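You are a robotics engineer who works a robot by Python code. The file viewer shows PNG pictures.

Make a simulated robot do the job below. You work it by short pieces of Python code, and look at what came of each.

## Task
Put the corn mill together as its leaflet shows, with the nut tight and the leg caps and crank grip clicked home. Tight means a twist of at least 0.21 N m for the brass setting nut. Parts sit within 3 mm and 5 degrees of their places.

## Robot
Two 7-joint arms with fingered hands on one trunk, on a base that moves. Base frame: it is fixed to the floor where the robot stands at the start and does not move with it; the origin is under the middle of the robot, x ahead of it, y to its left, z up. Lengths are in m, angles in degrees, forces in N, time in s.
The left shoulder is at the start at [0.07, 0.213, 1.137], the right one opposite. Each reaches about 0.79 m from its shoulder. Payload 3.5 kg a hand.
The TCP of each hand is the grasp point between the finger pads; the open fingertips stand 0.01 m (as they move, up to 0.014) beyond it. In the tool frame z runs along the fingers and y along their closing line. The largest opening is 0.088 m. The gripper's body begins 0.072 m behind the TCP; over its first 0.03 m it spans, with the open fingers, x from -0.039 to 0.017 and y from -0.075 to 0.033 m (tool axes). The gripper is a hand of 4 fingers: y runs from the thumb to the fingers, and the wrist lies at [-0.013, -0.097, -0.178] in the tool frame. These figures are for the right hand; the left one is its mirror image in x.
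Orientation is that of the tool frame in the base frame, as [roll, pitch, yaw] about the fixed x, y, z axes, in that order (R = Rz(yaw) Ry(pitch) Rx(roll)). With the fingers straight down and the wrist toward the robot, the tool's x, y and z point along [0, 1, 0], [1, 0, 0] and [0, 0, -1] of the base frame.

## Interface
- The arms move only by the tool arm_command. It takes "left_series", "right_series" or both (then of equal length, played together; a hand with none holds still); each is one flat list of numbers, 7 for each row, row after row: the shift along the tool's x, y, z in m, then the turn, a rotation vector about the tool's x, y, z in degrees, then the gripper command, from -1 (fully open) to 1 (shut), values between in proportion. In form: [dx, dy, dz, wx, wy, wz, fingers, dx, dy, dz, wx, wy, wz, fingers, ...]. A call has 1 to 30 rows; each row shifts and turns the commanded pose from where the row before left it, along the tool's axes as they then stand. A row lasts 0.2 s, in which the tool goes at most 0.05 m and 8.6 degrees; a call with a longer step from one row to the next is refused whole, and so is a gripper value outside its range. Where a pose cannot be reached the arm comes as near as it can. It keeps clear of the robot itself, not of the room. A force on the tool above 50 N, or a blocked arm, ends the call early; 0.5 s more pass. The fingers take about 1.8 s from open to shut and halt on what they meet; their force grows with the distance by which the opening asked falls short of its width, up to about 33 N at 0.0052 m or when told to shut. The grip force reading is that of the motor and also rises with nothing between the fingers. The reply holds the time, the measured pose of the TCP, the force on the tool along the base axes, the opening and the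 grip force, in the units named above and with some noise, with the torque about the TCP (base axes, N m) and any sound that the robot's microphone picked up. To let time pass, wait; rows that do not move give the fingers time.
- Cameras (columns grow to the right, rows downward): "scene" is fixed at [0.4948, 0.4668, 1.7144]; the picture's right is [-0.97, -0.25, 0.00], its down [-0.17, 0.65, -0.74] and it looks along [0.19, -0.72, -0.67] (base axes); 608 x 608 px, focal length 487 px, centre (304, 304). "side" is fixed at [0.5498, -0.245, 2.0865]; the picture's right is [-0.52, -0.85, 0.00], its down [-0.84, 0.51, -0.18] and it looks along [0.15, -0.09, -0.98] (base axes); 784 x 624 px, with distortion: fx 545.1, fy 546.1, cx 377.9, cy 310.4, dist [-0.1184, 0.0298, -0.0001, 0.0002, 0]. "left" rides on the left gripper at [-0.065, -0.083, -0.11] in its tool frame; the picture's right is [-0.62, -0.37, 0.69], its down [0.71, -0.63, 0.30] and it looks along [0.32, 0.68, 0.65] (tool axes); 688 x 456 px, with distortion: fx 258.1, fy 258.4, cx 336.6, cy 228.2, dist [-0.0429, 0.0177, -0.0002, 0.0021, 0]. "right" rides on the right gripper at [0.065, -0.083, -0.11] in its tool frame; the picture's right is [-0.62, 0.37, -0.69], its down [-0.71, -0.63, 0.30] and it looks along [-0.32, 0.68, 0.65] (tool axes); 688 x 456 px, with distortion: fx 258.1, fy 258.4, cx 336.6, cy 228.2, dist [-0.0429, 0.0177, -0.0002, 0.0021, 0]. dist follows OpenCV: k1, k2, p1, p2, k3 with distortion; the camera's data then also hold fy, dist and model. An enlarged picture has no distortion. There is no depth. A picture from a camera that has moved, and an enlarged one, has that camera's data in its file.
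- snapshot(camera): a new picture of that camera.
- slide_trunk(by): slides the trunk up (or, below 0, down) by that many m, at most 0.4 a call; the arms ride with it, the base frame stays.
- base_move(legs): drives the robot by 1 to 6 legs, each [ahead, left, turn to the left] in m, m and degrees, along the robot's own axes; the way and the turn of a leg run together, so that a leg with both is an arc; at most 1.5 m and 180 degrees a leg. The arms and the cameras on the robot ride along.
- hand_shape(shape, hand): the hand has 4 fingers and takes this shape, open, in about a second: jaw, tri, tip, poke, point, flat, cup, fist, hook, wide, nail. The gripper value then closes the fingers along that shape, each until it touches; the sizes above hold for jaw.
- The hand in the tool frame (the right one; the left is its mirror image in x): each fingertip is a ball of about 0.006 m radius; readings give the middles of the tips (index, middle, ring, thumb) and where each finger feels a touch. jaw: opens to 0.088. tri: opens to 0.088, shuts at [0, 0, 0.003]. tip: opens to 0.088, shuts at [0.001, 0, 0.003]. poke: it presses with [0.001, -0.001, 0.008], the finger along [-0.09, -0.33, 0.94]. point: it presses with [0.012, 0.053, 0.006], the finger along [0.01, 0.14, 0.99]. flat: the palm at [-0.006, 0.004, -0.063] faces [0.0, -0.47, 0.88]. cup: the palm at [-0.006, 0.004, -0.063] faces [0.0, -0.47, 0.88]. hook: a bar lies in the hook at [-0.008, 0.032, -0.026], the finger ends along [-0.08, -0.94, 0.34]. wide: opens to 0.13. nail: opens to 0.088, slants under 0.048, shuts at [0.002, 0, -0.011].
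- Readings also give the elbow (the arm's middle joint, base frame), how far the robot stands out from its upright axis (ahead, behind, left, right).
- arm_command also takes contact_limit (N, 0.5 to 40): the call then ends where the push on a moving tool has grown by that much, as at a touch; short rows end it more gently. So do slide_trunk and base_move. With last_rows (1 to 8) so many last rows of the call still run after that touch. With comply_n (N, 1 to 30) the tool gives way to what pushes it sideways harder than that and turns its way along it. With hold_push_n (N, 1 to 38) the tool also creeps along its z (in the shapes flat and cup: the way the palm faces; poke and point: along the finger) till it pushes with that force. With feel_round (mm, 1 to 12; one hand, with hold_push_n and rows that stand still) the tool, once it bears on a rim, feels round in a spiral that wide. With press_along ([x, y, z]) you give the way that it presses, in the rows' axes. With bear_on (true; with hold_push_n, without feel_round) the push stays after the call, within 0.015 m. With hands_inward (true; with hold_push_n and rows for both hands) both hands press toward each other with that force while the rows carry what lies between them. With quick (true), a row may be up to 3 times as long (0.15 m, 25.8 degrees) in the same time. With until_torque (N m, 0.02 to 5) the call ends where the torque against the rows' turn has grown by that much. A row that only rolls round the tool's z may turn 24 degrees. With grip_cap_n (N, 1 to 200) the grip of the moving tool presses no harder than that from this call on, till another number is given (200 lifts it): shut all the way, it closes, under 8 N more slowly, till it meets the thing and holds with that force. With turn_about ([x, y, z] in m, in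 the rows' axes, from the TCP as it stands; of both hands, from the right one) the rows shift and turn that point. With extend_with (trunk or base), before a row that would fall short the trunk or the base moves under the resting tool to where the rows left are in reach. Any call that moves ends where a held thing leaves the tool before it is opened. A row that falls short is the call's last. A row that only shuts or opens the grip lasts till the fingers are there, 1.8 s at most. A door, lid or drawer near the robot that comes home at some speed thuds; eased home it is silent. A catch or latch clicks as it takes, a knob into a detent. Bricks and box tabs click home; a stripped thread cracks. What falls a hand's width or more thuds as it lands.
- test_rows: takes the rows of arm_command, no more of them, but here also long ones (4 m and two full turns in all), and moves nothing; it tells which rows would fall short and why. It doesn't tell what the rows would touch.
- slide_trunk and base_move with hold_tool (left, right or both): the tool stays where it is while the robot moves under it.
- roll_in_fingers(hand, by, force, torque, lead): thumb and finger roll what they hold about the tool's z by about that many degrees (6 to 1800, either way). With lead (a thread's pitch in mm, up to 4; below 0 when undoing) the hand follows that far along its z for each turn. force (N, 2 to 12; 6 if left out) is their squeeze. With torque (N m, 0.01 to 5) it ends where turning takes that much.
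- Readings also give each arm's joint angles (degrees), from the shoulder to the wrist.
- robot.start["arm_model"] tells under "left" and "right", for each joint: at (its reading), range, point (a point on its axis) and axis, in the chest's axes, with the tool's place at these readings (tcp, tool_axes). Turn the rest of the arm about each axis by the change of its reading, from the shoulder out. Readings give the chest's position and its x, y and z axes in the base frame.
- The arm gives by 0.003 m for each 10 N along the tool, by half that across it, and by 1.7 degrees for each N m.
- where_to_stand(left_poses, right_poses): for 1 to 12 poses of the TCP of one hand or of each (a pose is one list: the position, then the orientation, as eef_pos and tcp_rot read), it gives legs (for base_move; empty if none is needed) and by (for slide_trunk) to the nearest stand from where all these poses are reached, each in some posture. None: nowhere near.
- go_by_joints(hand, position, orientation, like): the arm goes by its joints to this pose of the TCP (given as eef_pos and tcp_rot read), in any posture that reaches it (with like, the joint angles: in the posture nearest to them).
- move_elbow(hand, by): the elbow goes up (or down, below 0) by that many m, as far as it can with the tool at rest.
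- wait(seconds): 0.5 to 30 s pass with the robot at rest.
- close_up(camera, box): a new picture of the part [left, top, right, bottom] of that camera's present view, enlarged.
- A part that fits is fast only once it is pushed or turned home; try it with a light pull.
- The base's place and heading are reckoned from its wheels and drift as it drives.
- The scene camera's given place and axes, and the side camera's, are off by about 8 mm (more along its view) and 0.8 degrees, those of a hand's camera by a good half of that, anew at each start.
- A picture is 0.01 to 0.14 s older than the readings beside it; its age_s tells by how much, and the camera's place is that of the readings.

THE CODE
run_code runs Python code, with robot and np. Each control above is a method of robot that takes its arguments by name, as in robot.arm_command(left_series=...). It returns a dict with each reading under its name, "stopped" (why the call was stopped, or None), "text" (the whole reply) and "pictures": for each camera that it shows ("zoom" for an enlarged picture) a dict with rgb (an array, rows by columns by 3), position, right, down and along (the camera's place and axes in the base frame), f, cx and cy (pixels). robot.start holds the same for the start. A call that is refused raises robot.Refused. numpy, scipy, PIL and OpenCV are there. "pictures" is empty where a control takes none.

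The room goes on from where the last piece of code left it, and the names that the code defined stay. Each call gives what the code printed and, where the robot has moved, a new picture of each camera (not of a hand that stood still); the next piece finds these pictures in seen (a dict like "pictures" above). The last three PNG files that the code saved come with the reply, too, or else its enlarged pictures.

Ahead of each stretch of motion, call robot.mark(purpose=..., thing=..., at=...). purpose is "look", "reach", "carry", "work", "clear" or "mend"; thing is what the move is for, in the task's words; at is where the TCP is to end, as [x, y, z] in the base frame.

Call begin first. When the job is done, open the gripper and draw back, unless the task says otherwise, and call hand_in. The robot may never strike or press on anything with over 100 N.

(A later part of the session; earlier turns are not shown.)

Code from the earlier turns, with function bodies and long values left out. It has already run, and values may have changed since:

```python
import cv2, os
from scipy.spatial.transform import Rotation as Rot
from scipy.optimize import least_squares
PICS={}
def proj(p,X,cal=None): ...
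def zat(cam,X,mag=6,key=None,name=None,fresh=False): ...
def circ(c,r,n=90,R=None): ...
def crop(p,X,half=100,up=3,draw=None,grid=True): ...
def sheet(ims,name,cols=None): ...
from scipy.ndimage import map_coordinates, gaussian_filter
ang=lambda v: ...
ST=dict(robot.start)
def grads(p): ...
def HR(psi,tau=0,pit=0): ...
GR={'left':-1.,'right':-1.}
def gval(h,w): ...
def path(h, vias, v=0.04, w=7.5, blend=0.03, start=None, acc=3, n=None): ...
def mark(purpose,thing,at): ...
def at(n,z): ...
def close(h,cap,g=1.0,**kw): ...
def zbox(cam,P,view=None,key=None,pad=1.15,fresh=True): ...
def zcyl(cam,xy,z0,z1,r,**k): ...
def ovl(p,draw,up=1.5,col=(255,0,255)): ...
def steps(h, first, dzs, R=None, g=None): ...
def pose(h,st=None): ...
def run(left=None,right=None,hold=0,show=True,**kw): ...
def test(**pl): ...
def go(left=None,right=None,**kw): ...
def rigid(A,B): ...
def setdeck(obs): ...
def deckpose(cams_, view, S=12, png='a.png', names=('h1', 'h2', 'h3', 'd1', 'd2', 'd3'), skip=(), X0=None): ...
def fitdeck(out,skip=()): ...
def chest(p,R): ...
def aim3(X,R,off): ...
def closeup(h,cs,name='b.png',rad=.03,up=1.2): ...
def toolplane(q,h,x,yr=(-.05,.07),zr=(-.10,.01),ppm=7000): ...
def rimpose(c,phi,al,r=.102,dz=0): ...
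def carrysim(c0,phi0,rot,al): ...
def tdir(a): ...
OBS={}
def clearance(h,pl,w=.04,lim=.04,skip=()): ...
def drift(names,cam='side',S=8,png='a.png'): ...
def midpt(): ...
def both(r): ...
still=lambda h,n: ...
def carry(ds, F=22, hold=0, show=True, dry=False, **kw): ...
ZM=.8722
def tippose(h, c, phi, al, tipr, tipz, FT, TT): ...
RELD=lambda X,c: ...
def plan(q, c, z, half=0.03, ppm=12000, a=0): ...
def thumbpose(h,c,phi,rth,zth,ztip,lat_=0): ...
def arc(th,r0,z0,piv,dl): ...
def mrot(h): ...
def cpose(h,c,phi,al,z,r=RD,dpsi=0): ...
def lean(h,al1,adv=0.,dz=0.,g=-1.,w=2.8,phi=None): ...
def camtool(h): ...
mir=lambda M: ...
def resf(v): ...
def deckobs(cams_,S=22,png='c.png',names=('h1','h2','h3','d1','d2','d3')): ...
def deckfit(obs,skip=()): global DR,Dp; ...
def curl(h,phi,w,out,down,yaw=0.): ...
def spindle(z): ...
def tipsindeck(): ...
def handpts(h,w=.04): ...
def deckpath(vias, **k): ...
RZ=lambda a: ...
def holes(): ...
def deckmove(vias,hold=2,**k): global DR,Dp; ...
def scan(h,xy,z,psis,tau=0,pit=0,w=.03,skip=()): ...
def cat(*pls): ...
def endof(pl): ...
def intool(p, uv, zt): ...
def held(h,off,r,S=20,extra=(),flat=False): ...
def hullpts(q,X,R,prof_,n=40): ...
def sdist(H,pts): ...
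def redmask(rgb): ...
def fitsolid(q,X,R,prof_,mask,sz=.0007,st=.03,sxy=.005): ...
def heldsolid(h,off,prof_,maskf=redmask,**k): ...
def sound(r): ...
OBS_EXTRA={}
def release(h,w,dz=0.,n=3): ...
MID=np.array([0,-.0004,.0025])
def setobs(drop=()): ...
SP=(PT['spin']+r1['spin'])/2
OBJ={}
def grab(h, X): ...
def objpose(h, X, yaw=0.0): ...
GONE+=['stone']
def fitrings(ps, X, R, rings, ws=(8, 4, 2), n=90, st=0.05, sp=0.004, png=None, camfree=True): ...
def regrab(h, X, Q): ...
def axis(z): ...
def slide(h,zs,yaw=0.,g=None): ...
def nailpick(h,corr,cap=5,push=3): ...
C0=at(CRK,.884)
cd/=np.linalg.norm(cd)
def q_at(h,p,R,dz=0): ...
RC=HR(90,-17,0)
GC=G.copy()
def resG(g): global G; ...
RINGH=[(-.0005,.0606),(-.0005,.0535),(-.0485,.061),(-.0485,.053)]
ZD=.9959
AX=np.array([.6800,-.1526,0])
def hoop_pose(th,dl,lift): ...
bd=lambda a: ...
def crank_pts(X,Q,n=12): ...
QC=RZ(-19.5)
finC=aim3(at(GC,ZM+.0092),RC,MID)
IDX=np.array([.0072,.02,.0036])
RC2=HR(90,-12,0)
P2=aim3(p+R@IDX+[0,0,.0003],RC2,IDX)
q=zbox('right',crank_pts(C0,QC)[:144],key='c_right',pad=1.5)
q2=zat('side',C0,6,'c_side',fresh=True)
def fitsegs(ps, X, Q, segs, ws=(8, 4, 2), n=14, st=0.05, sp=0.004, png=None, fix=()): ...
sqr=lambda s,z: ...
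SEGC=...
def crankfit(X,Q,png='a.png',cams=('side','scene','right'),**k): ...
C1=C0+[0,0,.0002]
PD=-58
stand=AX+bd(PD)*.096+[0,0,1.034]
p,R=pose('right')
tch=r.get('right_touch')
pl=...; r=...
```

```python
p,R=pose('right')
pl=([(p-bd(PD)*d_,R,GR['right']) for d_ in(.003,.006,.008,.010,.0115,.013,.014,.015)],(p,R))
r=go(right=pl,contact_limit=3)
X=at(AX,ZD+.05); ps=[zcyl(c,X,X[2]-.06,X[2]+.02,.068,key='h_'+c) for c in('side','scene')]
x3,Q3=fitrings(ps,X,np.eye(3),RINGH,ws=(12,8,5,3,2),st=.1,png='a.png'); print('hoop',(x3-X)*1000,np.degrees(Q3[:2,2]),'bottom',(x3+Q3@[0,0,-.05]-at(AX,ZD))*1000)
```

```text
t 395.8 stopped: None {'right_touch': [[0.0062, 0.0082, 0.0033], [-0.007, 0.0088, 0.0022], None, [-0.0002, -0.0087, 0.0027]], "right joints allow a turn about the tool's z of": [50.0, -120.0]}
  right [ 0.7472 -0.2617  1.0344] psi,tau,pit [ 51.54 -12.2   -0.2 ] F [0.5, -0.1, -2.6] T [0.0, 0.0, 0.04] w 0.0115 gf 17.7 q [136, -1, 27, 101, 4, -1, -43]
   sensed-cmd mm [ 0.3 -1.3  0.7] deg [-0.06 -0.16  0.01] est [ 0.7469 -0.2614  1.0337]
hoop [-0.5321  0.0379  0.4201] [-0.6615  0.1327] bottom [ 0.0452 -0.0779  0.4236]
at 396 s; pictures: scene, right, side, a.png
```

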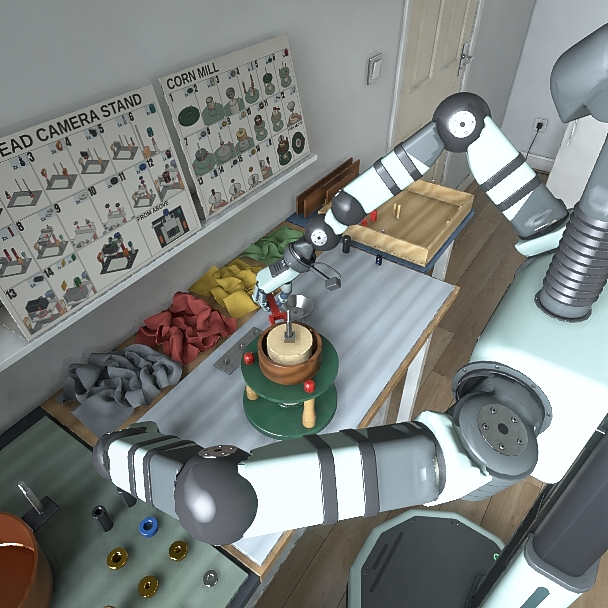

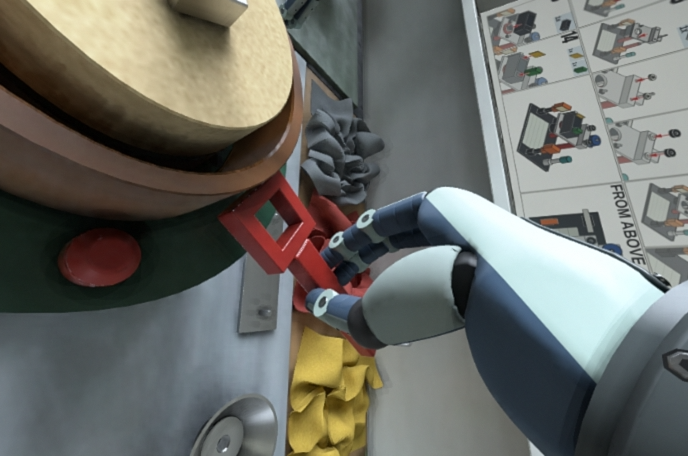

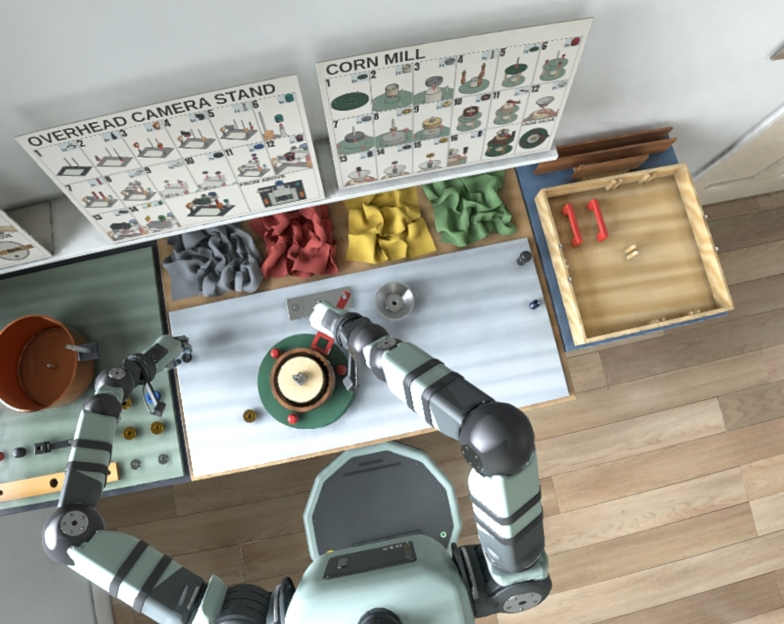

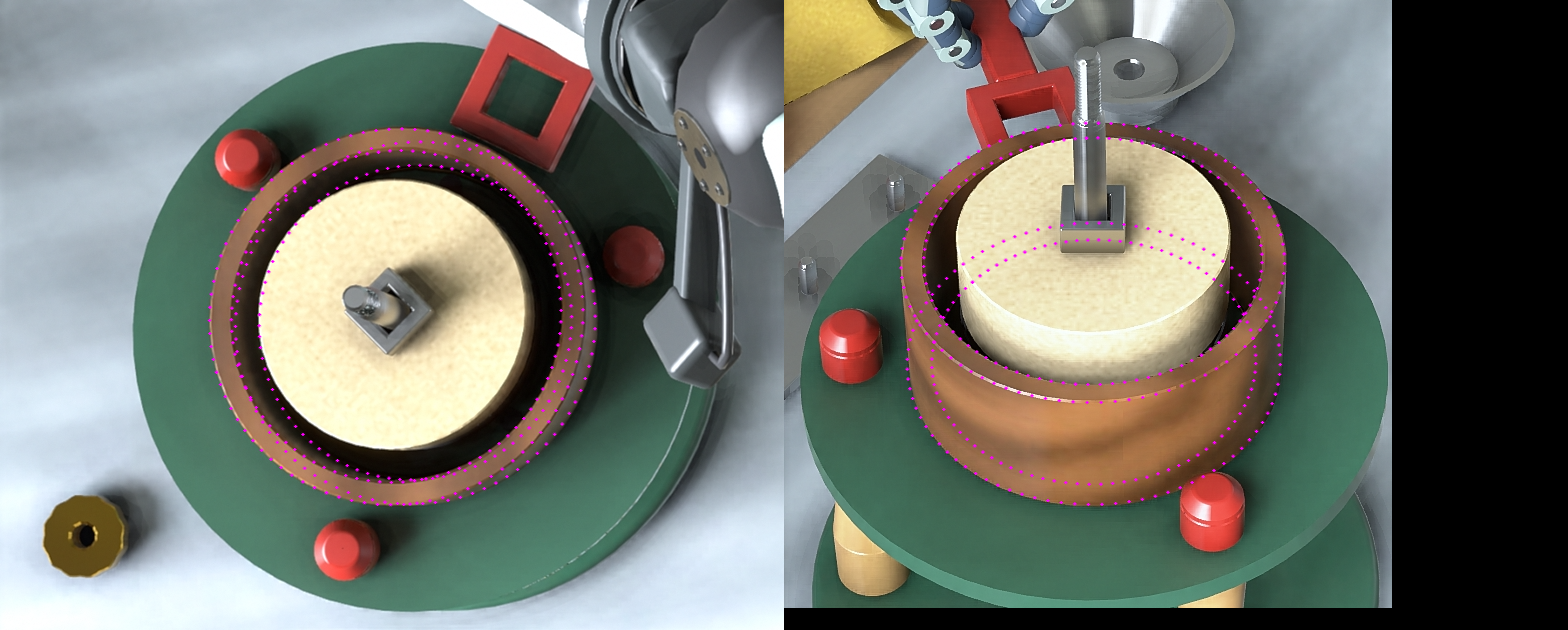

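```python
OBS_EXTRA['hoopm']=(AX[:2],.061,1.046); setobs(); OBS.pop('runner',None); OBS.pop('hoop',None)
qs=[zat(c,at(AX,1.065),6,'sq_'+c,fresh=True) for c in('side','scene')]
SQ,QS=fitsegs(qs,at(AX,1.068)+[-.0005,-.0005,0],RZ(14.3),sqr(.0098,-.0003)+sqr(.006,-.0003),ws=(4,3,2),st=.005,sp=.001); print(SQ,ang(QS[:,0]))
HD=ang(QS[:,0])-90
mark('carry','crank',objpose('right',at(SQ,1.0695),HD)[0])
p,R=pose('right'); Xn=p+R@OBJ['right'][0]
pl=path('right',[objpose('right',Xn+bd(PD)*.008+[0,0,.012],PD),objpose('right',at(AX+bd(-62)*.075,1.10),-62),objpose('right',at(AX+bd(-70)*.042,1.162),-70),objpose('right',at(SP,1.162),HD),objpose('right',at(SP,1.149),HD)],v=.03,blend=.025)
print([((P+R_@OBJ['right'][0]-SP)*1000).round(0).tolist() for P,R_,g in pl[0]],clearance('right',pl,w=.015))
r=go(right=pl)
p,R=pose('right'); X=p+R@OBJ['right'][0]; Q=R@OBJ['right'][1]
SEGC=sqr(.0183,-.0003)+sqr(.0107,-.0003)+[((.02,y,-.0003),(.112,y,-.0003)) for y in(.0073,-.0073)]+[((.112,.0073,-.0003),(.112,-.0073,-.0003))]
xc,Qc=crankfit(X,Q,ws=(12,8,4,2),st=.03)
```

```text
[ 0.6797 -0.1533  1.0673] 14.297900782054134
[[44.0, -74.0, -91.0], [43.0, -74.0, -73.0], [38.0, -69.0, -47.0], [31.0, -62.0, -22.0], [23.0, -52.0, 2.0], [15.0, -39.0, 24.0], [5.0, -15.0, 29.0], [0.0, -0.0, 26.0], [0.0, 0.0, 16.0]] {'deck': (0.034, 0, 0), 'spin': (0.032, 9, 0)}
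t 398.2 stopped: None {'right_touch': [[0.0084, 0.0085, 0.0033], [-0.0066, 0.0081, 0.0034], None, [0.0, -0.008, 0.0023]], "right joints allow a turn about the tool's z of": [30.0, -140.0]}
  right [ 0.6919 -0.1964  1.1492] psi,tau,pit [ 34.14 -12.1    0.29] F [0.6, 0.6, -0.7] T [0.01, -0.03, 0.0] w 0.0115 gf 17.9 q [159, -6, 42, 108, 22, -13, -12]
   sensed-cmd mm [-0.4  1.2  0.9] deg [-0.05  0.23  0.17] est [ 0.6922 -0.1969  1.1491]
crank [ 0.6797 -0.1536  1.1477] d [-0.4 -2.  -1.7] heading -74.5 tilt [-0.73  2.48]
at 398 s; pictures: scene, right, side, a.png
```

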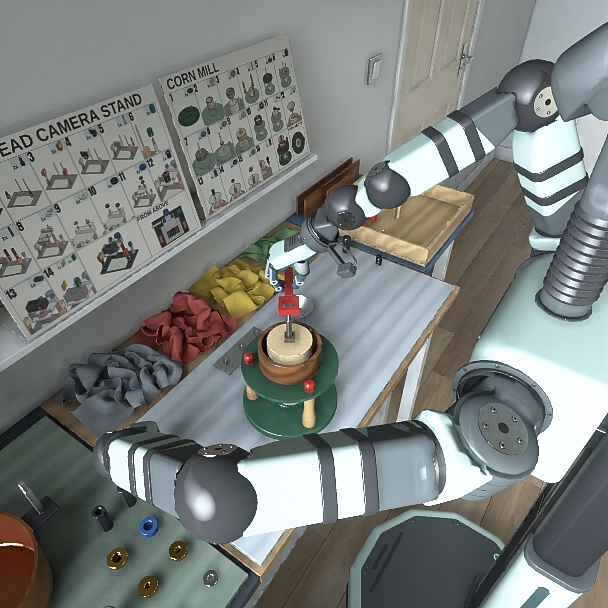

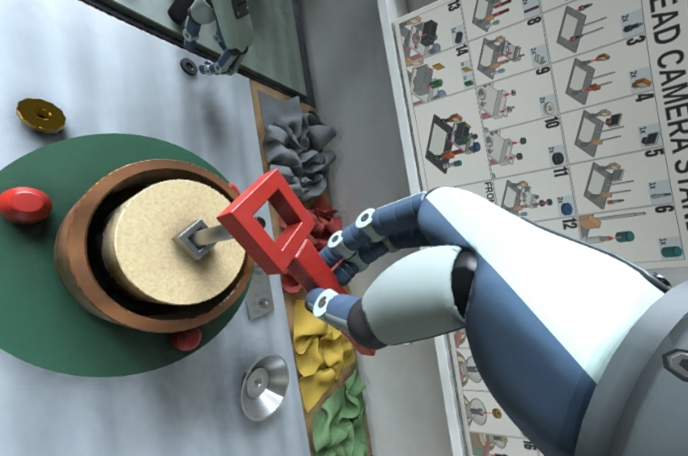

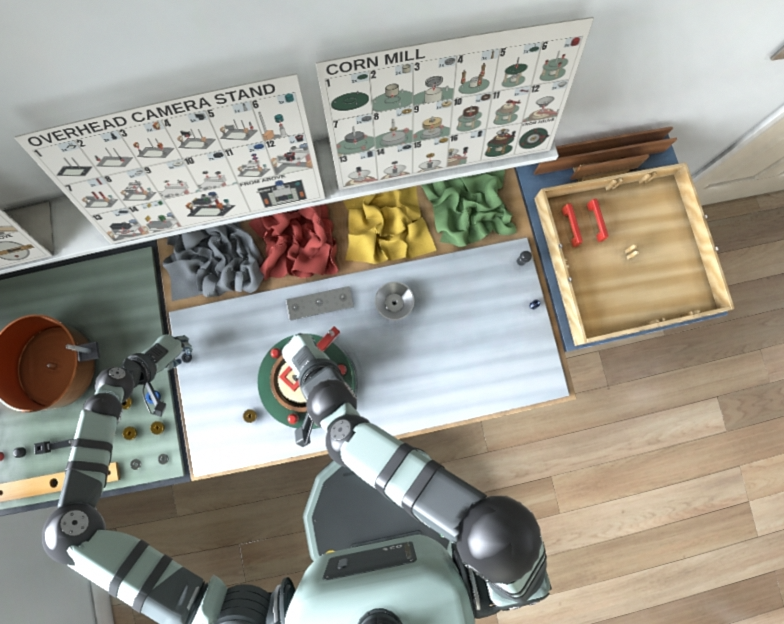

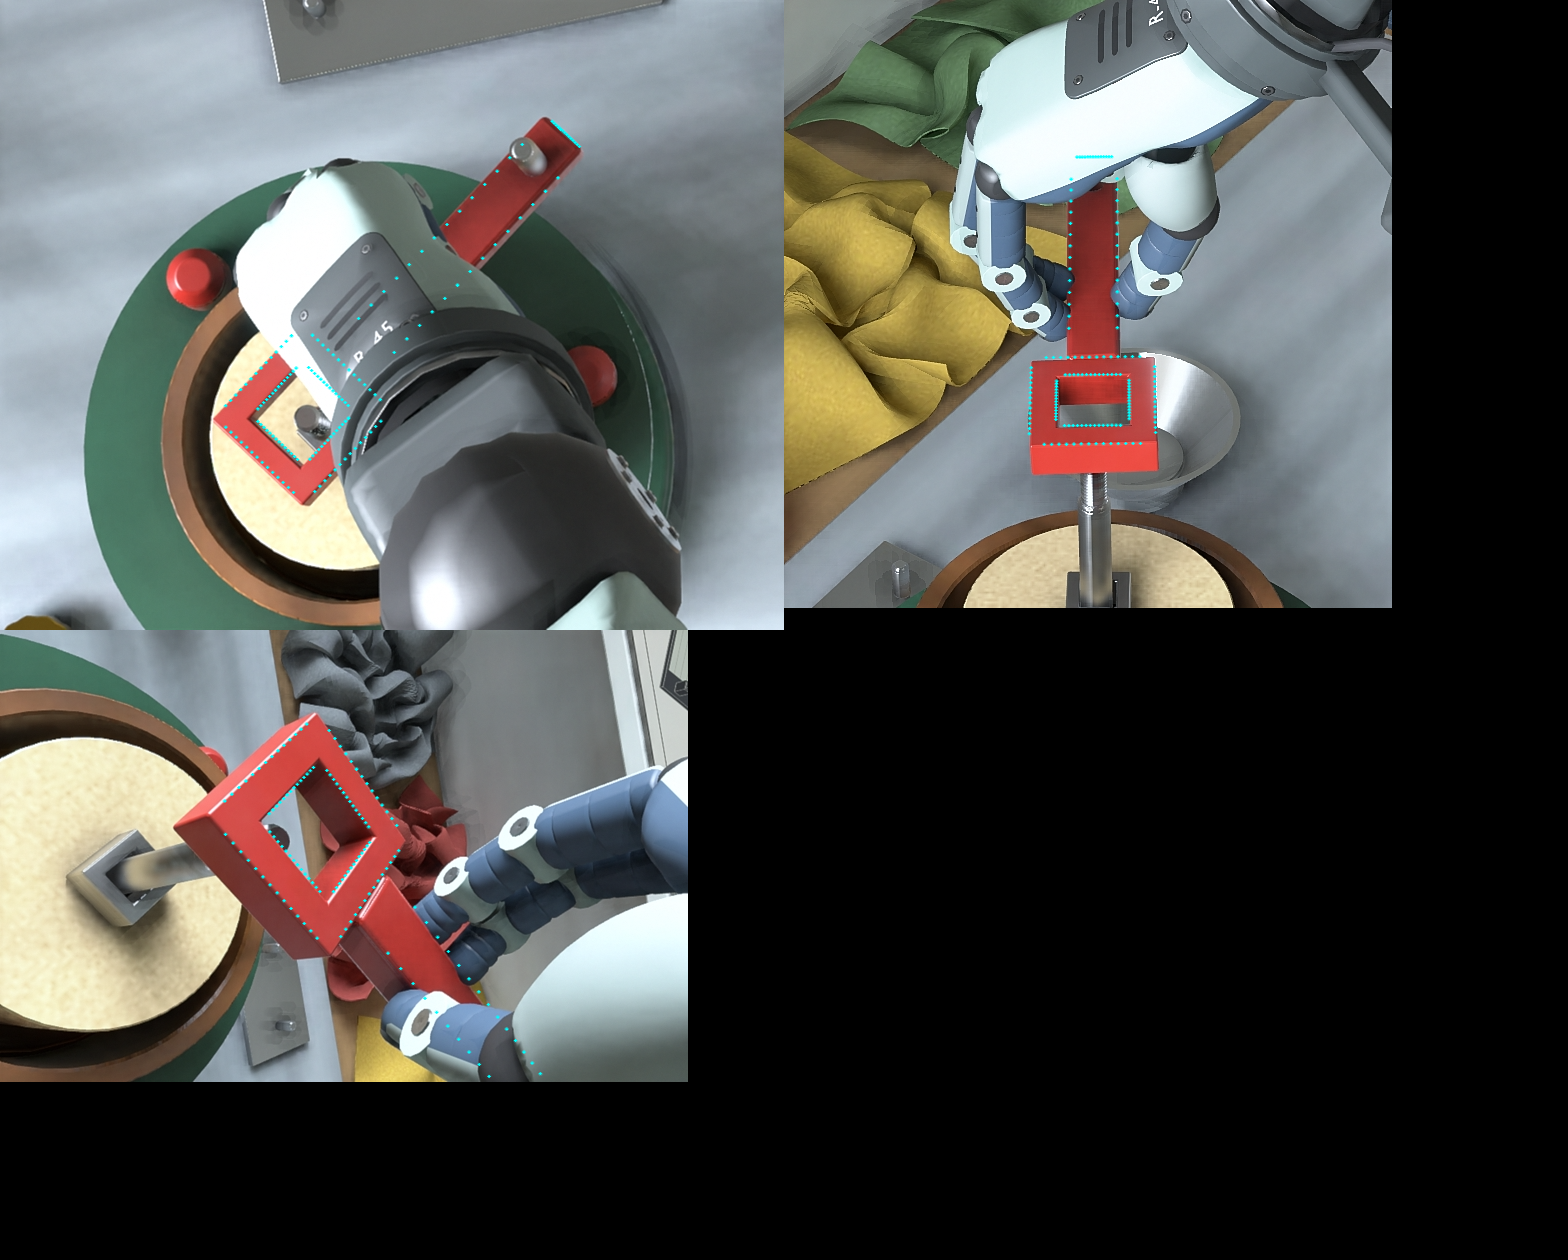

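```python
import itertools
def boxc(x0,x1,y0,y1,z0=-.012,z1=0): return np.array(list(itertools.product((x0,x1),(y0,y1),(z0,z1))))
def crank_model(so=.0184,si=.0104,hw=.0074,L=.1122):
    B=[boxc(-so,so,si,so),boxc(-so,so,-so,-si),boxc(-so,-si,-so,so),boxc(si,so,-so,so),boxc(so,L,-hw,hw)]
    E=[]
    for b in(boxc(-so,so,-so,so),boxc(-si,si,-si,si),B[4]):
        E+=[(b[i],b[j]) for i in range(8) for j in range(i) if (b[i]!=b[j]).sum()==1]
    A=[];D=[]
    for a,b in E:
        n=max(3,int(np.linalg.norm(b-a)/.002)); A+=[a+(b-a)*t for t in np.linspace(.1,.9,n)]; D+=[(b-a)/np.linalg.norm(b-a)]*n
    return B,np.array(A),np.array(D)
def silfit(ps,X,Q,model,chan,ws=(10,6,3,2),st=.06,sp=.004,png=None):
    B,A,D=model; v=np.zeros(6+2*len(ps)); T=lambda v:(X+v[:3],Rot.from_rotvec(v[3:6]).as_matrix()@Q); hand=[p['cam'] in('left','right') for p in ps]
    Im=[gaussian_filter(chan(p['rgb'].astype(np.float32)),.8).astype(np.float32) for p in ps]
    def pr(v,i,P):
        x,Qq=T(v); return proj(ps[i],x+P@Qq.T)+(v[6+2*i:8+2*i] if hand[i] else 0)
    for w in ws:
        E=[]
        for i,p in enumerate(ps):
            M=np.zeros(Im[i].shape,np.uint8)
            for b in B: cv2.fillConvexPoly(M,cv2.convexHull(np.round(pr(v,i,b)*8).astype(np.int32)),1,8,3)
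            q=pr(v,i,A); t=pr(v,i,A+D*1e-4)-q; t/=np.linalg.norm(t,axis=1)[:,None]; nn=np.stack([t[:,1],-t[:,0]],1)
            sm=lambda P,I=M:cv2.remap(I,P[...,0].astype(np.float32).reshape(len(P),-1),P[...,1].astype(np.float32).reshape(len(P),-1),cv2.INTER_LINEAR if I is not M else cv2.INTER_NEAREST,borderMode=cv2.BORDER_REPLICATE)
            a,b=sm(q+1.6*nn)[:,0].astype(int),sm(q-1.6*nn)[:,0].astype(int); sil=a!=b; nn=nn*np.where(a>b,-1,1)[:,None]
            s=np.arange(-w-1,w+1.01,.25); pf=sm(q[:,None]+s[None,:,None]*nn[:,None],Im[i]); g=pf[:,:-8]-pf[:,8:]; k=g.argmax(1); j=np.arange(len(A))
            H,W=M.shape; ok=sil&(k>0)&(k<g.shape[1]-1)&(g[j,k]>.12)&(q[:,0]>3)&(q[:,0]<W-3)&(q[:,1]>3)&(q[:,1]<H-3)
            E.append((i,ok,q+s[k+4][:,None]*nn,nn))
        res=lambda u:np.concatenate([.6*((pr(u,i,A)-e_)*nn).sum(1)[ok] for i,ok,e_,nn in E]+[u[:3]/sp,u[3:6]/st,u[6:]/3.])
        so_=least_squares(res,v,loss='cauchy',f_scale=1.,x_scale=np.r_[[1e-3]*3,[.01]*3,[1]*(2*len(ps))]); v=so_.x
    if png:
        ims=[]
        for i,ok,e_,nn in E:
            im=ps[i]['rgb'].copy()
            for a in pr(v,i,A)[ok]: cv2.circle(im,tuple(np.round(a*8).astype(int)),8,(0,255,255),-1,cv2.LINE_AA,3)
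            ims.append(im)
        sheet(ims,png,2)
    print('  med px',np.median(np.abs(so_.fun)).round(2),v[6:].round(1)); return T(v)
redch=lambda I:(I[...,0]-I[...,1])/(I[...,0]+I[...,1]+20)
CRM=crank_model()
def crankfit(X,Q,png='a.png',cams=('side','scene','right'),**k):
    pts=crank_pts(X,Q); ps=[zbox(c,pts if c!='right' else pts[:108],key='c_'+c,pad=1.25 if c!='right' else 1.6) for c in cams]
    x,Qq=silfit(ps,X,Q,CRM,redch,png=png,**k); print('crank',x.round(4),'d',((x-X)*1000).round(1),'heading',round(ang(Qq[:,0]),1),'tilt',np.degrees(Qq[:2,2]).round(2)); return x,Qq
xc,Qc=crankfit(xc,Qc)
```

```text
med px 0.33 [-0.   0.   0.  -0.   8.   2.7]
crank [ 0.6794 -0.153   1.148 ] d [-0.3  0.6  0.3] heading -74.0 tilt [0.59 1.92]
at 398 s; pictures: a.png
```

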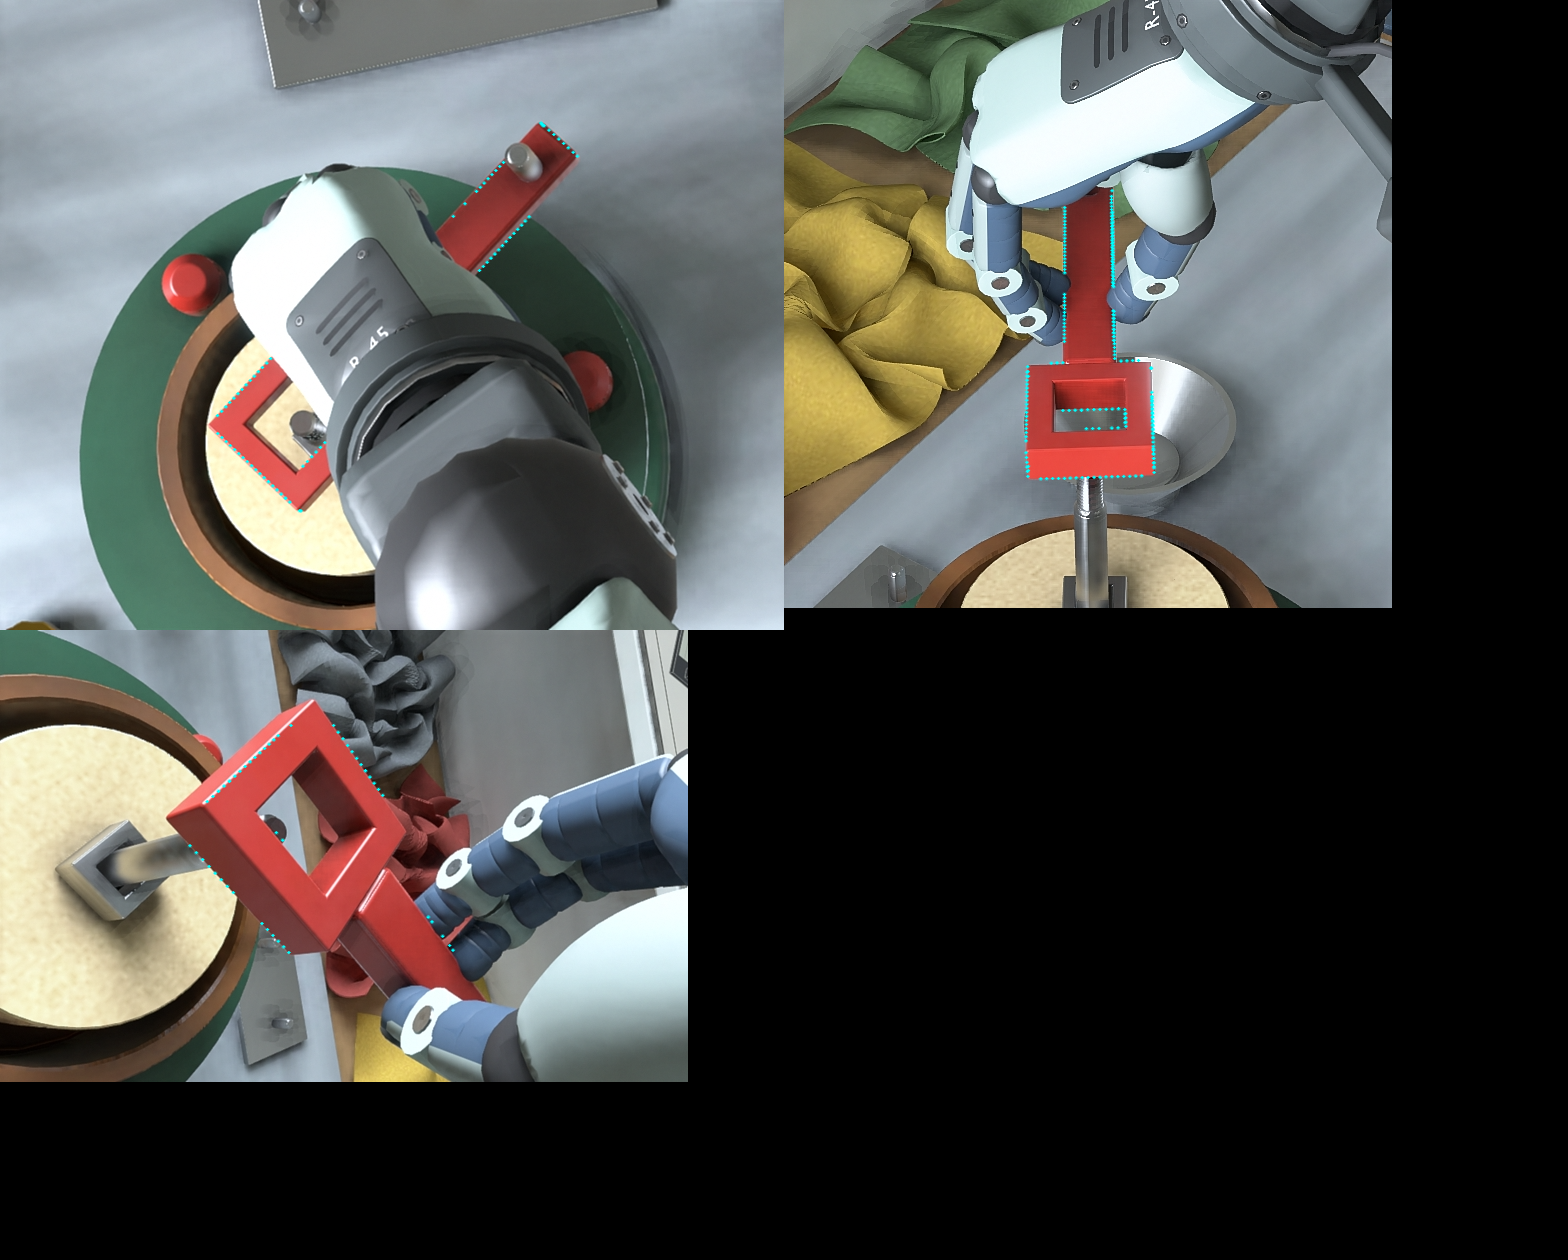

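```python
xc,Qc=crankfit(xc,Qc,cams=('side','scene'),png=None)
regrab('right',xc,Qc)
pl=path('right',[objpose('right',at(SQ,1.135),HD),objpose('right',at(SQ,1.0835),HD)],v=.005,w=1.5,acc=2)
r=go(right=pl,contact_limit=3)
p,R=pose('right'); X=p+R@OBJ['right'][0]; Q=R@OBJ['right'][1]
xc,Qc=crankfit(X,Q,cams=('side','scene'),png=None); print('off',((xc-Qc[:,2]*.012-SQ)*1000).round(1))
qs=[zat('side',at(SQ,1.08),6,'k_side'),zat('scene',at(SQ,1.08),6,'k_scene'),zbox('right',circ(at(SQ,1.075),.034,12),key='k_right')]
sheet([crop(qs[0],at(SQ,1.08),100,3,grid=False),crop(qs[1],at(SQ,1.08),100,3,grid=False),qs[2]['rgb'][:,44:644]],'a.png',3)
```

```text
med px 0.34 [0. 0. 0. 0.]
crank [ 0.6793 -0.153   1.148 ] d [-0.   0.1 -0. ] heading -74.0 tilt [-0.01  3.93]
t 401.7 stopped: None {'right_touch': [[0.0082, 0.0081, 0.0033], [-0.0073, 0.0081, 0.0027], None, [0.001, -0.0081, 0.0023]], "right joints allow a turn about the tool's z of": [20.0, -160.0]}
  right [ 0.692  -0.1975  1.0828] psi,tau,pit [32.42 -8.3  -0.79] F [0.0, -0.1, -2.3] T [-0.03, -0.03, 0.02] w 0.0117 gf 18.0 q [151, -8, 40, 113, 20, 0, -9]
   sensed-cmd mm [-0.5 -0.7  0.5] deg [-0.1   0.04  0.01] est [ 0.6912 -0.1978  1.0817]
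  med px 0.37 [0. 0. 0. 0.]
crank [ 0.6823 -0.1518  1.0826] d [ 2.7  1.7 -1. ] heading -79.2 tilt [-4.09  1.78]
off [3.5 1.1 3.3]
at 402 s; pictures: scene, right, side, a.png
```

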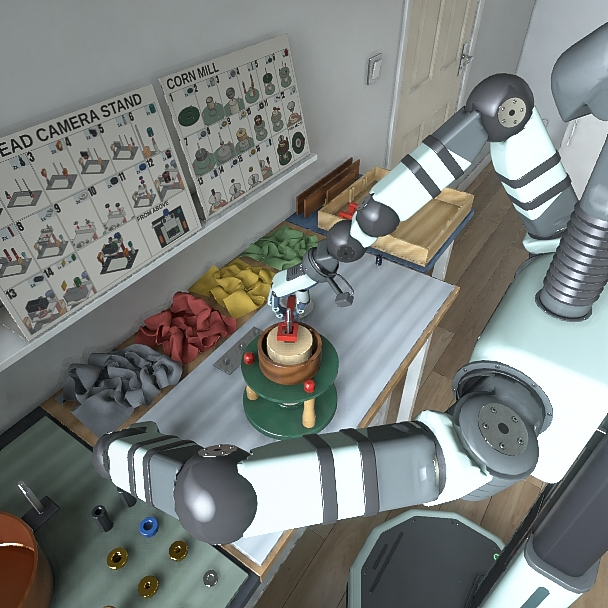

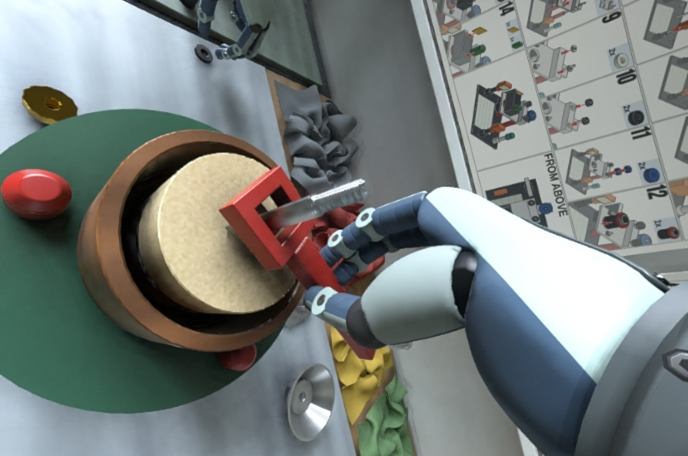

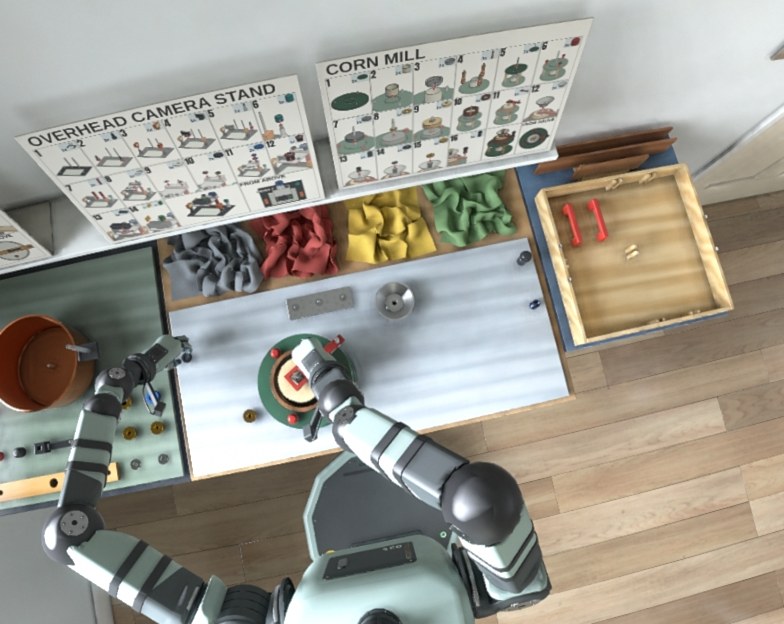

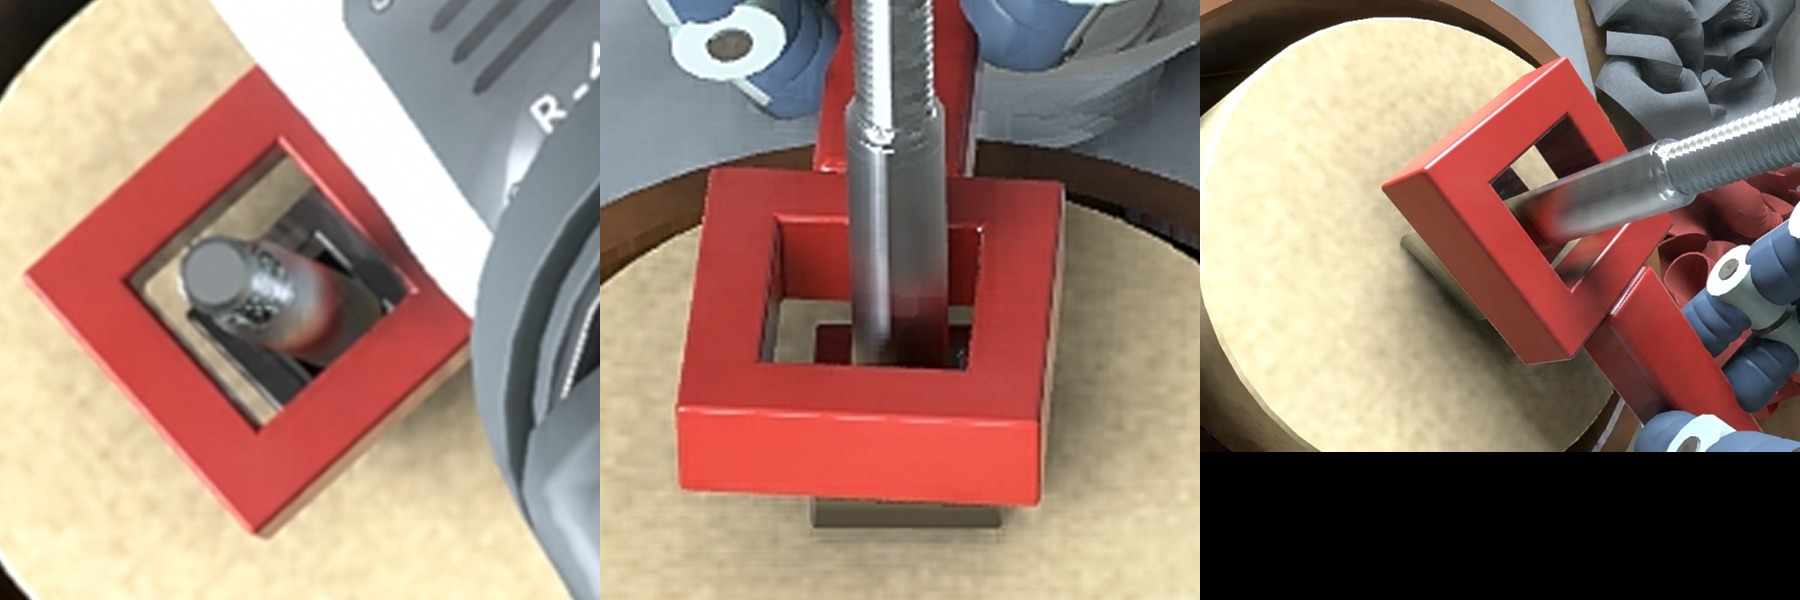

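```python
xc,Qc=crankfit(xc,Qc,cams=('side','scene'),png='a.png',st=.15); print('off',((xc-Qc[:,2]*.012-SQ)*1000).round(1), 'in crank axes: roll, pitch',np.degrees([Qc[2,1],Qc[2,0]]).round(1))
print(ST['right_fingertips'])
```

```text
med px 0.31 [0. 0. 0. 0.]
crank [ 0.6823 -0.1518  1.0827] d [-0.   0.   0.1] heading -79.4 tilt [-5.04  3.12]
off [3.6 0.9 3.4] in crank axes: roll, pitch [4.4 4. ]
[[0.0079, 0.0117, 0.0024], [-0.0068, 0.0105, 0.0024], [-0.0214, -0.0042, -0.0551], [0.001, -0.0121, 0.0018]]
at 402 s; pictures: a.png
```

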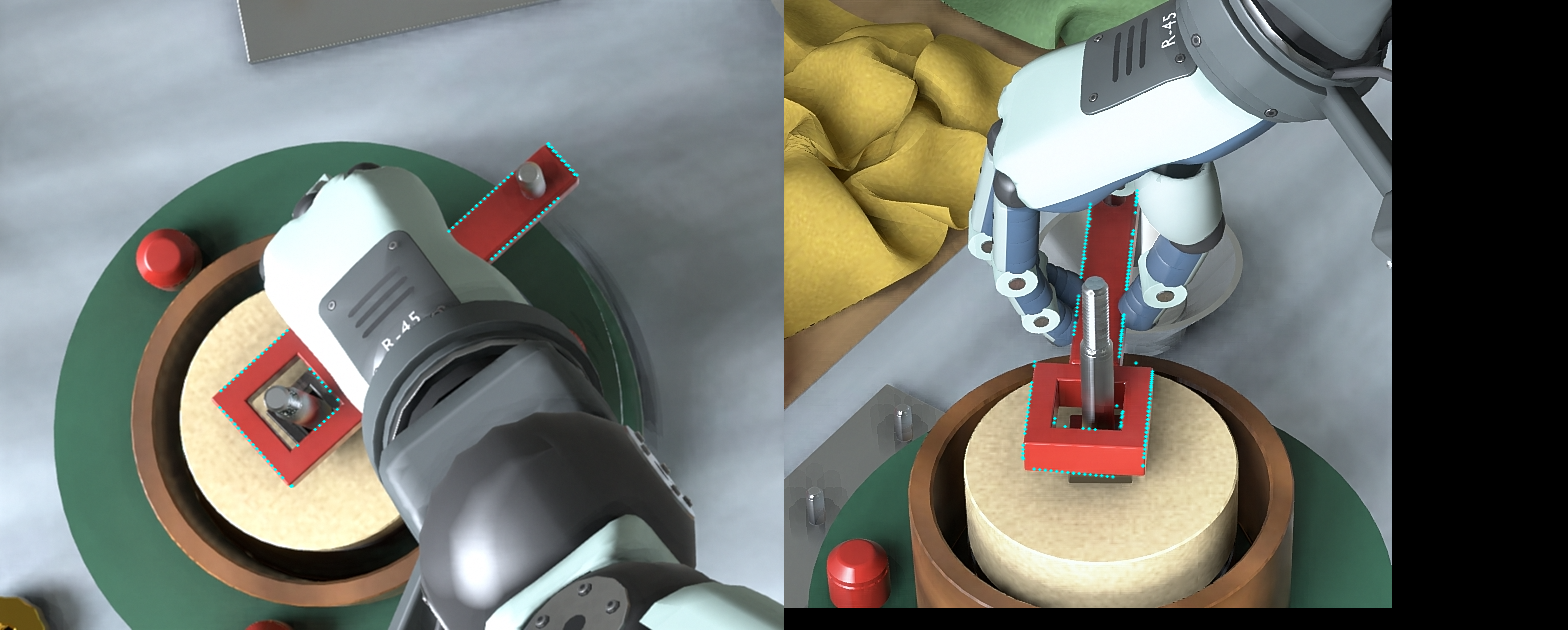

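```python
def uncrop(q,X,half,up,pts):
    u,v=proj(q,X); o=np.array([int(round(u))-half,int(round(v))-half]); return (np.array(pts,float)-(up-1)/2)/up+o
def pnp(obs,X,Q,sg=1.):
    # obs: (picture, model points, pixels)
    hand=[o[0]['cam'] in('left','right') for o in obs]
    def res(v):
        Qq=Rot.from_rotvec(v[3:6]).as_matrix()@Q
        return np.concatenate([((proj(p,X+v[:3]+np.array(M)@Qq.T)+(v[6:8] if h else 0)-np.array(U))/(2*sg if h else sg)).ravel() for (p,M,U),h in zip(obs,hand)]+[v[6:8]/8])
    s=least_squares(res,np.zeros(8),loss='soft_l1',x_scale=np.r_[[1e-3]*3,[.01]*3,1,1]); v=s.x; print('  res',np.abs(s.fun).mean().round(2),np.abs(s.fun).max().round(1),v[6:].round(1))
    return X+v[:3],Rot.from_rotvec(v[3:6]).as_matrix()@Q
so,si=.0182,.0108; c_=at(SQ,1.08); t0=-.0002
obs=[(PICS['k_side'],[(-so,so,t0),(-so,-so,t0),(-si,si,t0),(si,si,t0),(si,-si,t0),(-si,-si,t0)],uncrop(PICS['k_side'],c_,100,3,[(25,272),(253,531),(122,279),(281,138),(419,292),(258,434)])),
(PICS['k_scene'],[(so,so,t0),(so,-so,t0),(-so,so,t0),(-so,-so,t0),(si,si,t0),(si,-si,t0),(-si,si,t0),(-si,-si,t0),(-so,so,-.0118),(-so,-so,-.0118)],uncrop(PICS['k_scene'],c_,100,3,[(111,168),(465,182),(78,408),(440,422),(175,216),(386,225),(156,361),(370,371),(79,489),(438,504)])),
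(PICS['k_right'],[(-so,so,t0),(-so,-so,t0),(so,-so,t0),(-si,-si,t0),(-si,si,t0),(si,-si,t0),(-so,-so,-.0118),(so,-so,-.0118)],[(408,57),(270,170),(415,358),(335,181),(412,112),(417,291),(226,186),(375,363)]),
(PICS['c_side'],[(.112,.0072,t0),(.112,-.0072,t0)],[(548,143),(578,176)])]
for sel in([0,1,2,3],[0,1,3],[0,2,3]):
    x_,Q_=pnp([obs[i] for i in sel],xc,Qc); print(x_.round(4),'heading',round(ang(Q_[:,0]),1),'roll,pitch',np.degrees([Q_[2,1],Q_[2,0]]).round(1),'off',((x_-Q_[:,2]*.012-SQ)*1000).round(1))
```

```text
res 0.83 2.5 [-3.   5.5]
[ 0.6825 -0.1518  1.0823] heading -78.9 roll,pitch [ 0.2 -1.2] off [2.7 1.8 3. ]
  res 0.68 2.0 [0. 0.]
[ 0.6825 -0.1518  1.0822] heading -78.9 roll,pitch [-0.1 -1.4] off [2.7 1.8 2.9]
  res 0.62 2.4 [-19.2   8.9]
[ 0.6821 -0.1521  1.0869] heading -79.2 roll,pitch [1.3 0.3] off [2.6 1.2 7.5]
at 402 s; pictures: none, as the robot has not moved
```

```python
x_,Q_=pnp(obs,xc,Qc); regrab('right',x_,Q_)
r=go(right=path('right',[objpose('right',at(SQ,1.0815),HD)],v=.002,w=1.5,acc=1),contact_limit=3)
p,R=pose('right'); X=p+R@OBJ['right'][0]; Q=R@OBJ['right'][1]
def crankfit2(X,Q):
    qs=[zat('side',X+Q[:,0]*.04,6,'k_side',fresh=True),zat('scene',X+Q[:,0]*.01,6,'k_scene',fresh=True)]
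    segs=sqr(.0182,-.0002)+sqr(.0108,-.0002)+[((.085,y,-.0002),(.112,y,-.0002)) for y in(.0072,)]+[((.112,.0072,-.0002),(.112,-.0072,-.0002))]
    x,Qq=fitsegs(qs,X,Q,segs,ws=(5,3,2),st=.015,sp=.002,n=10)
    print('crank',x.round(4),'heading',round(ang(Qq[:,0]),1),'roll,pitch',np.degrees([Qq[2,1],Qq[2,0]]).round(1),'off',((x-Qq[:,2]*.012-SQ)*1000).round(1))
    D_=[x+np.array([np.array(a)+(np.array(b)-np.array(a))*t for a,b in segs for t in np.linspace(0,1,9)])@Qq.T]
    qr=zbox('right',circ(at(SQ,1.075),.034,12),key='k_right')
    sheet([crop(qs[0],x,100,3,D_,grid=False),crop(qs[1],x,100,3,D_,grid=False),qr['rgb'][:,44:644]],'a.png',3); return x,Qq
xc,Qc=crankfit2(X,Q)
```

```text
res 0.83 2.5 [-3.   5.5]
t 402.5 stopped: None {'right_touch': [[0.0078, 0.009, 0.0036], [-0.0061, 0.0079, 0.0024], None, [-0.0004, -0.0077, 0.002]], "right joints allow a turn about the tool's z of": [20.0, -160.0]}
  right [ 0.6931 -0.199   1.0824] psi,tau,pit [35.01 -9.   -0.69] F [-0.5, 0.0, -2.0] T [-0.03, -0.03, 0.01] w 0.0117 gf 18.2 q [151, -7, 40, 112, 19, 0, -12]
   sensed-cmd mm [ 1.6 -0.1 -0.2] deg [ 0.37  0.09 -0.46] est [ 0.6915 -0.1988  1.0818]
crank [ 0.6803 -0.1535  1.0828] heading -75.5 roll,pitch [ 0.4 -0.7] off [ 0.6 -0.   3.4]
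at 402 s; pictures: scene, side, a.png
```

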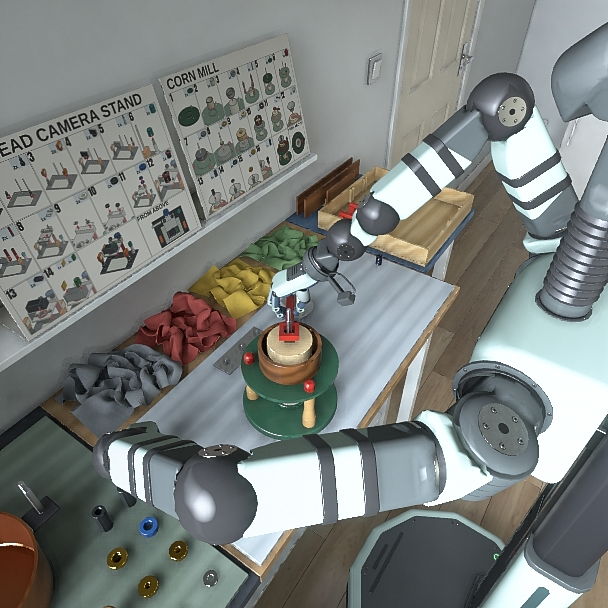

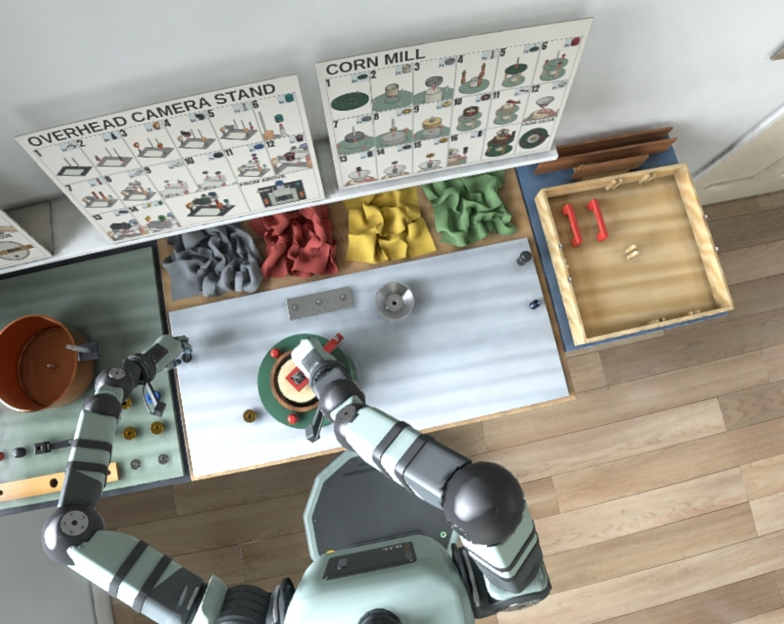

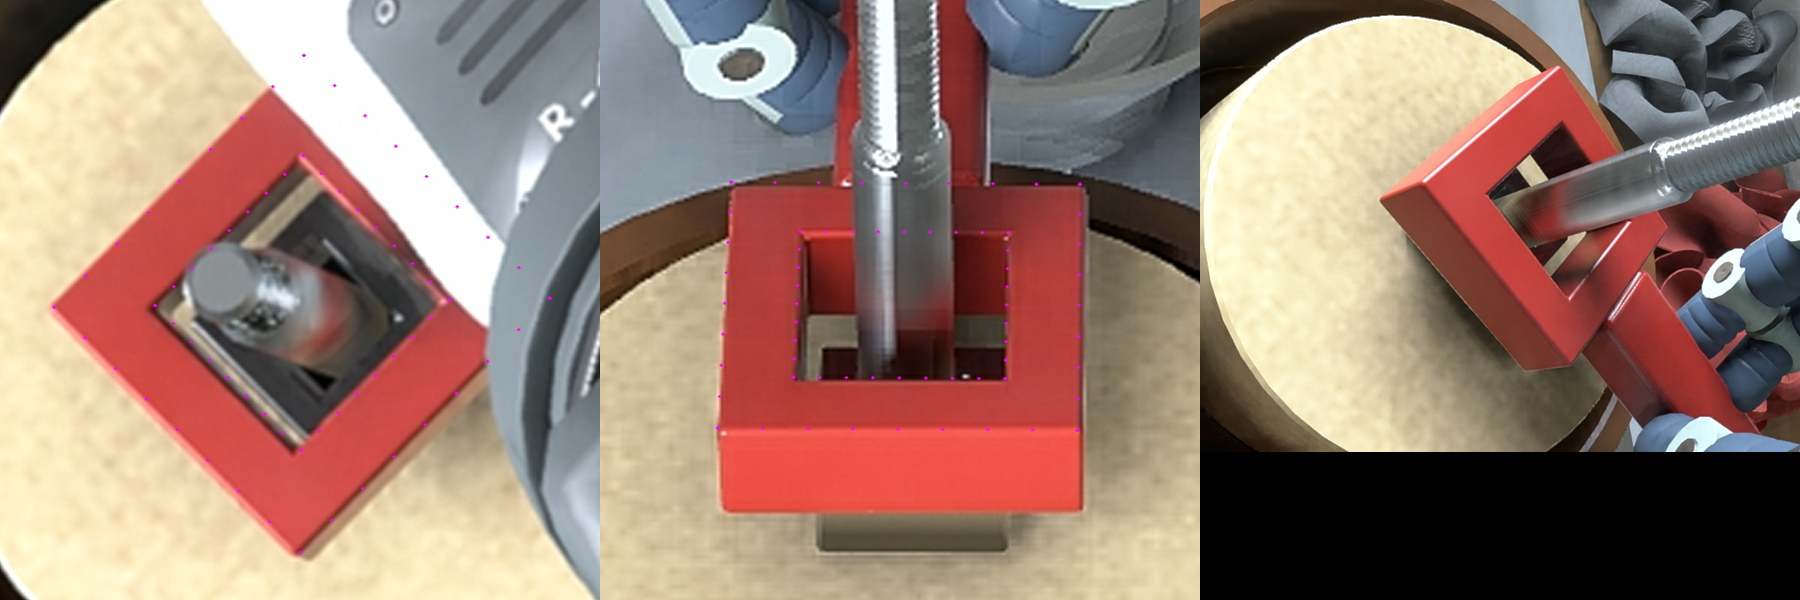

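```python
regrab('right',xc+[.0001,0,0],Qc)
zs=[1.0815,1.0800,1.0785,1.077,1.075,1.073,1.071,1.0695,1.0685]
r=go(right=([objpose('right',at(SQ,z),HD)+(GR['right'],) for z in zs],pose('right')),contact_limit=3)
p,R=pose('right'); X=p+R@OBJ['right'][0]; Q=R@OBJ['right'][1]; print(X)
xc,Qc=crankfit2(X,Q)
```

```text
t 404.9 stopped: stopped in row 9 (right hand): the force on the tool changed by as much as was asked; the commanded pose now lies on the row's line, as far along as the tool got {'right_touch': [[0.0075, 0.0067, 0.0032], [-0.0058, 0.0066, 0.008], None, [0.0001, -0.0084, 0.0023]], "right joints allow a turn about the tool's z of": [20.0, -150.0]}
  right [ 0.6905 -0.1983  1.0695] psi,tau,pit [35.4  -9.9  -0.59] F [1.0, -0.7, -0.3] T [0.0, -0.05, 0.0] w 0.011 gf 18.7 q [150, -8, 39, 113, 19, 2, -12]
   sensed-cmd mm [-0.3 -0.   0.6] deg [ 0.17 -0.25  0.12] est [ 0.6905 -0.1987  1.0686]
[ 0.6796 -0.1533  1.0691]
crank [ 0.6795 -0.1528  1.0687] heading -75.4 roll,pitch [0.4 0.1] off [ -0.1   0.5 -10.7]
at 405 s; pictures: scene, right, side, a.png
```

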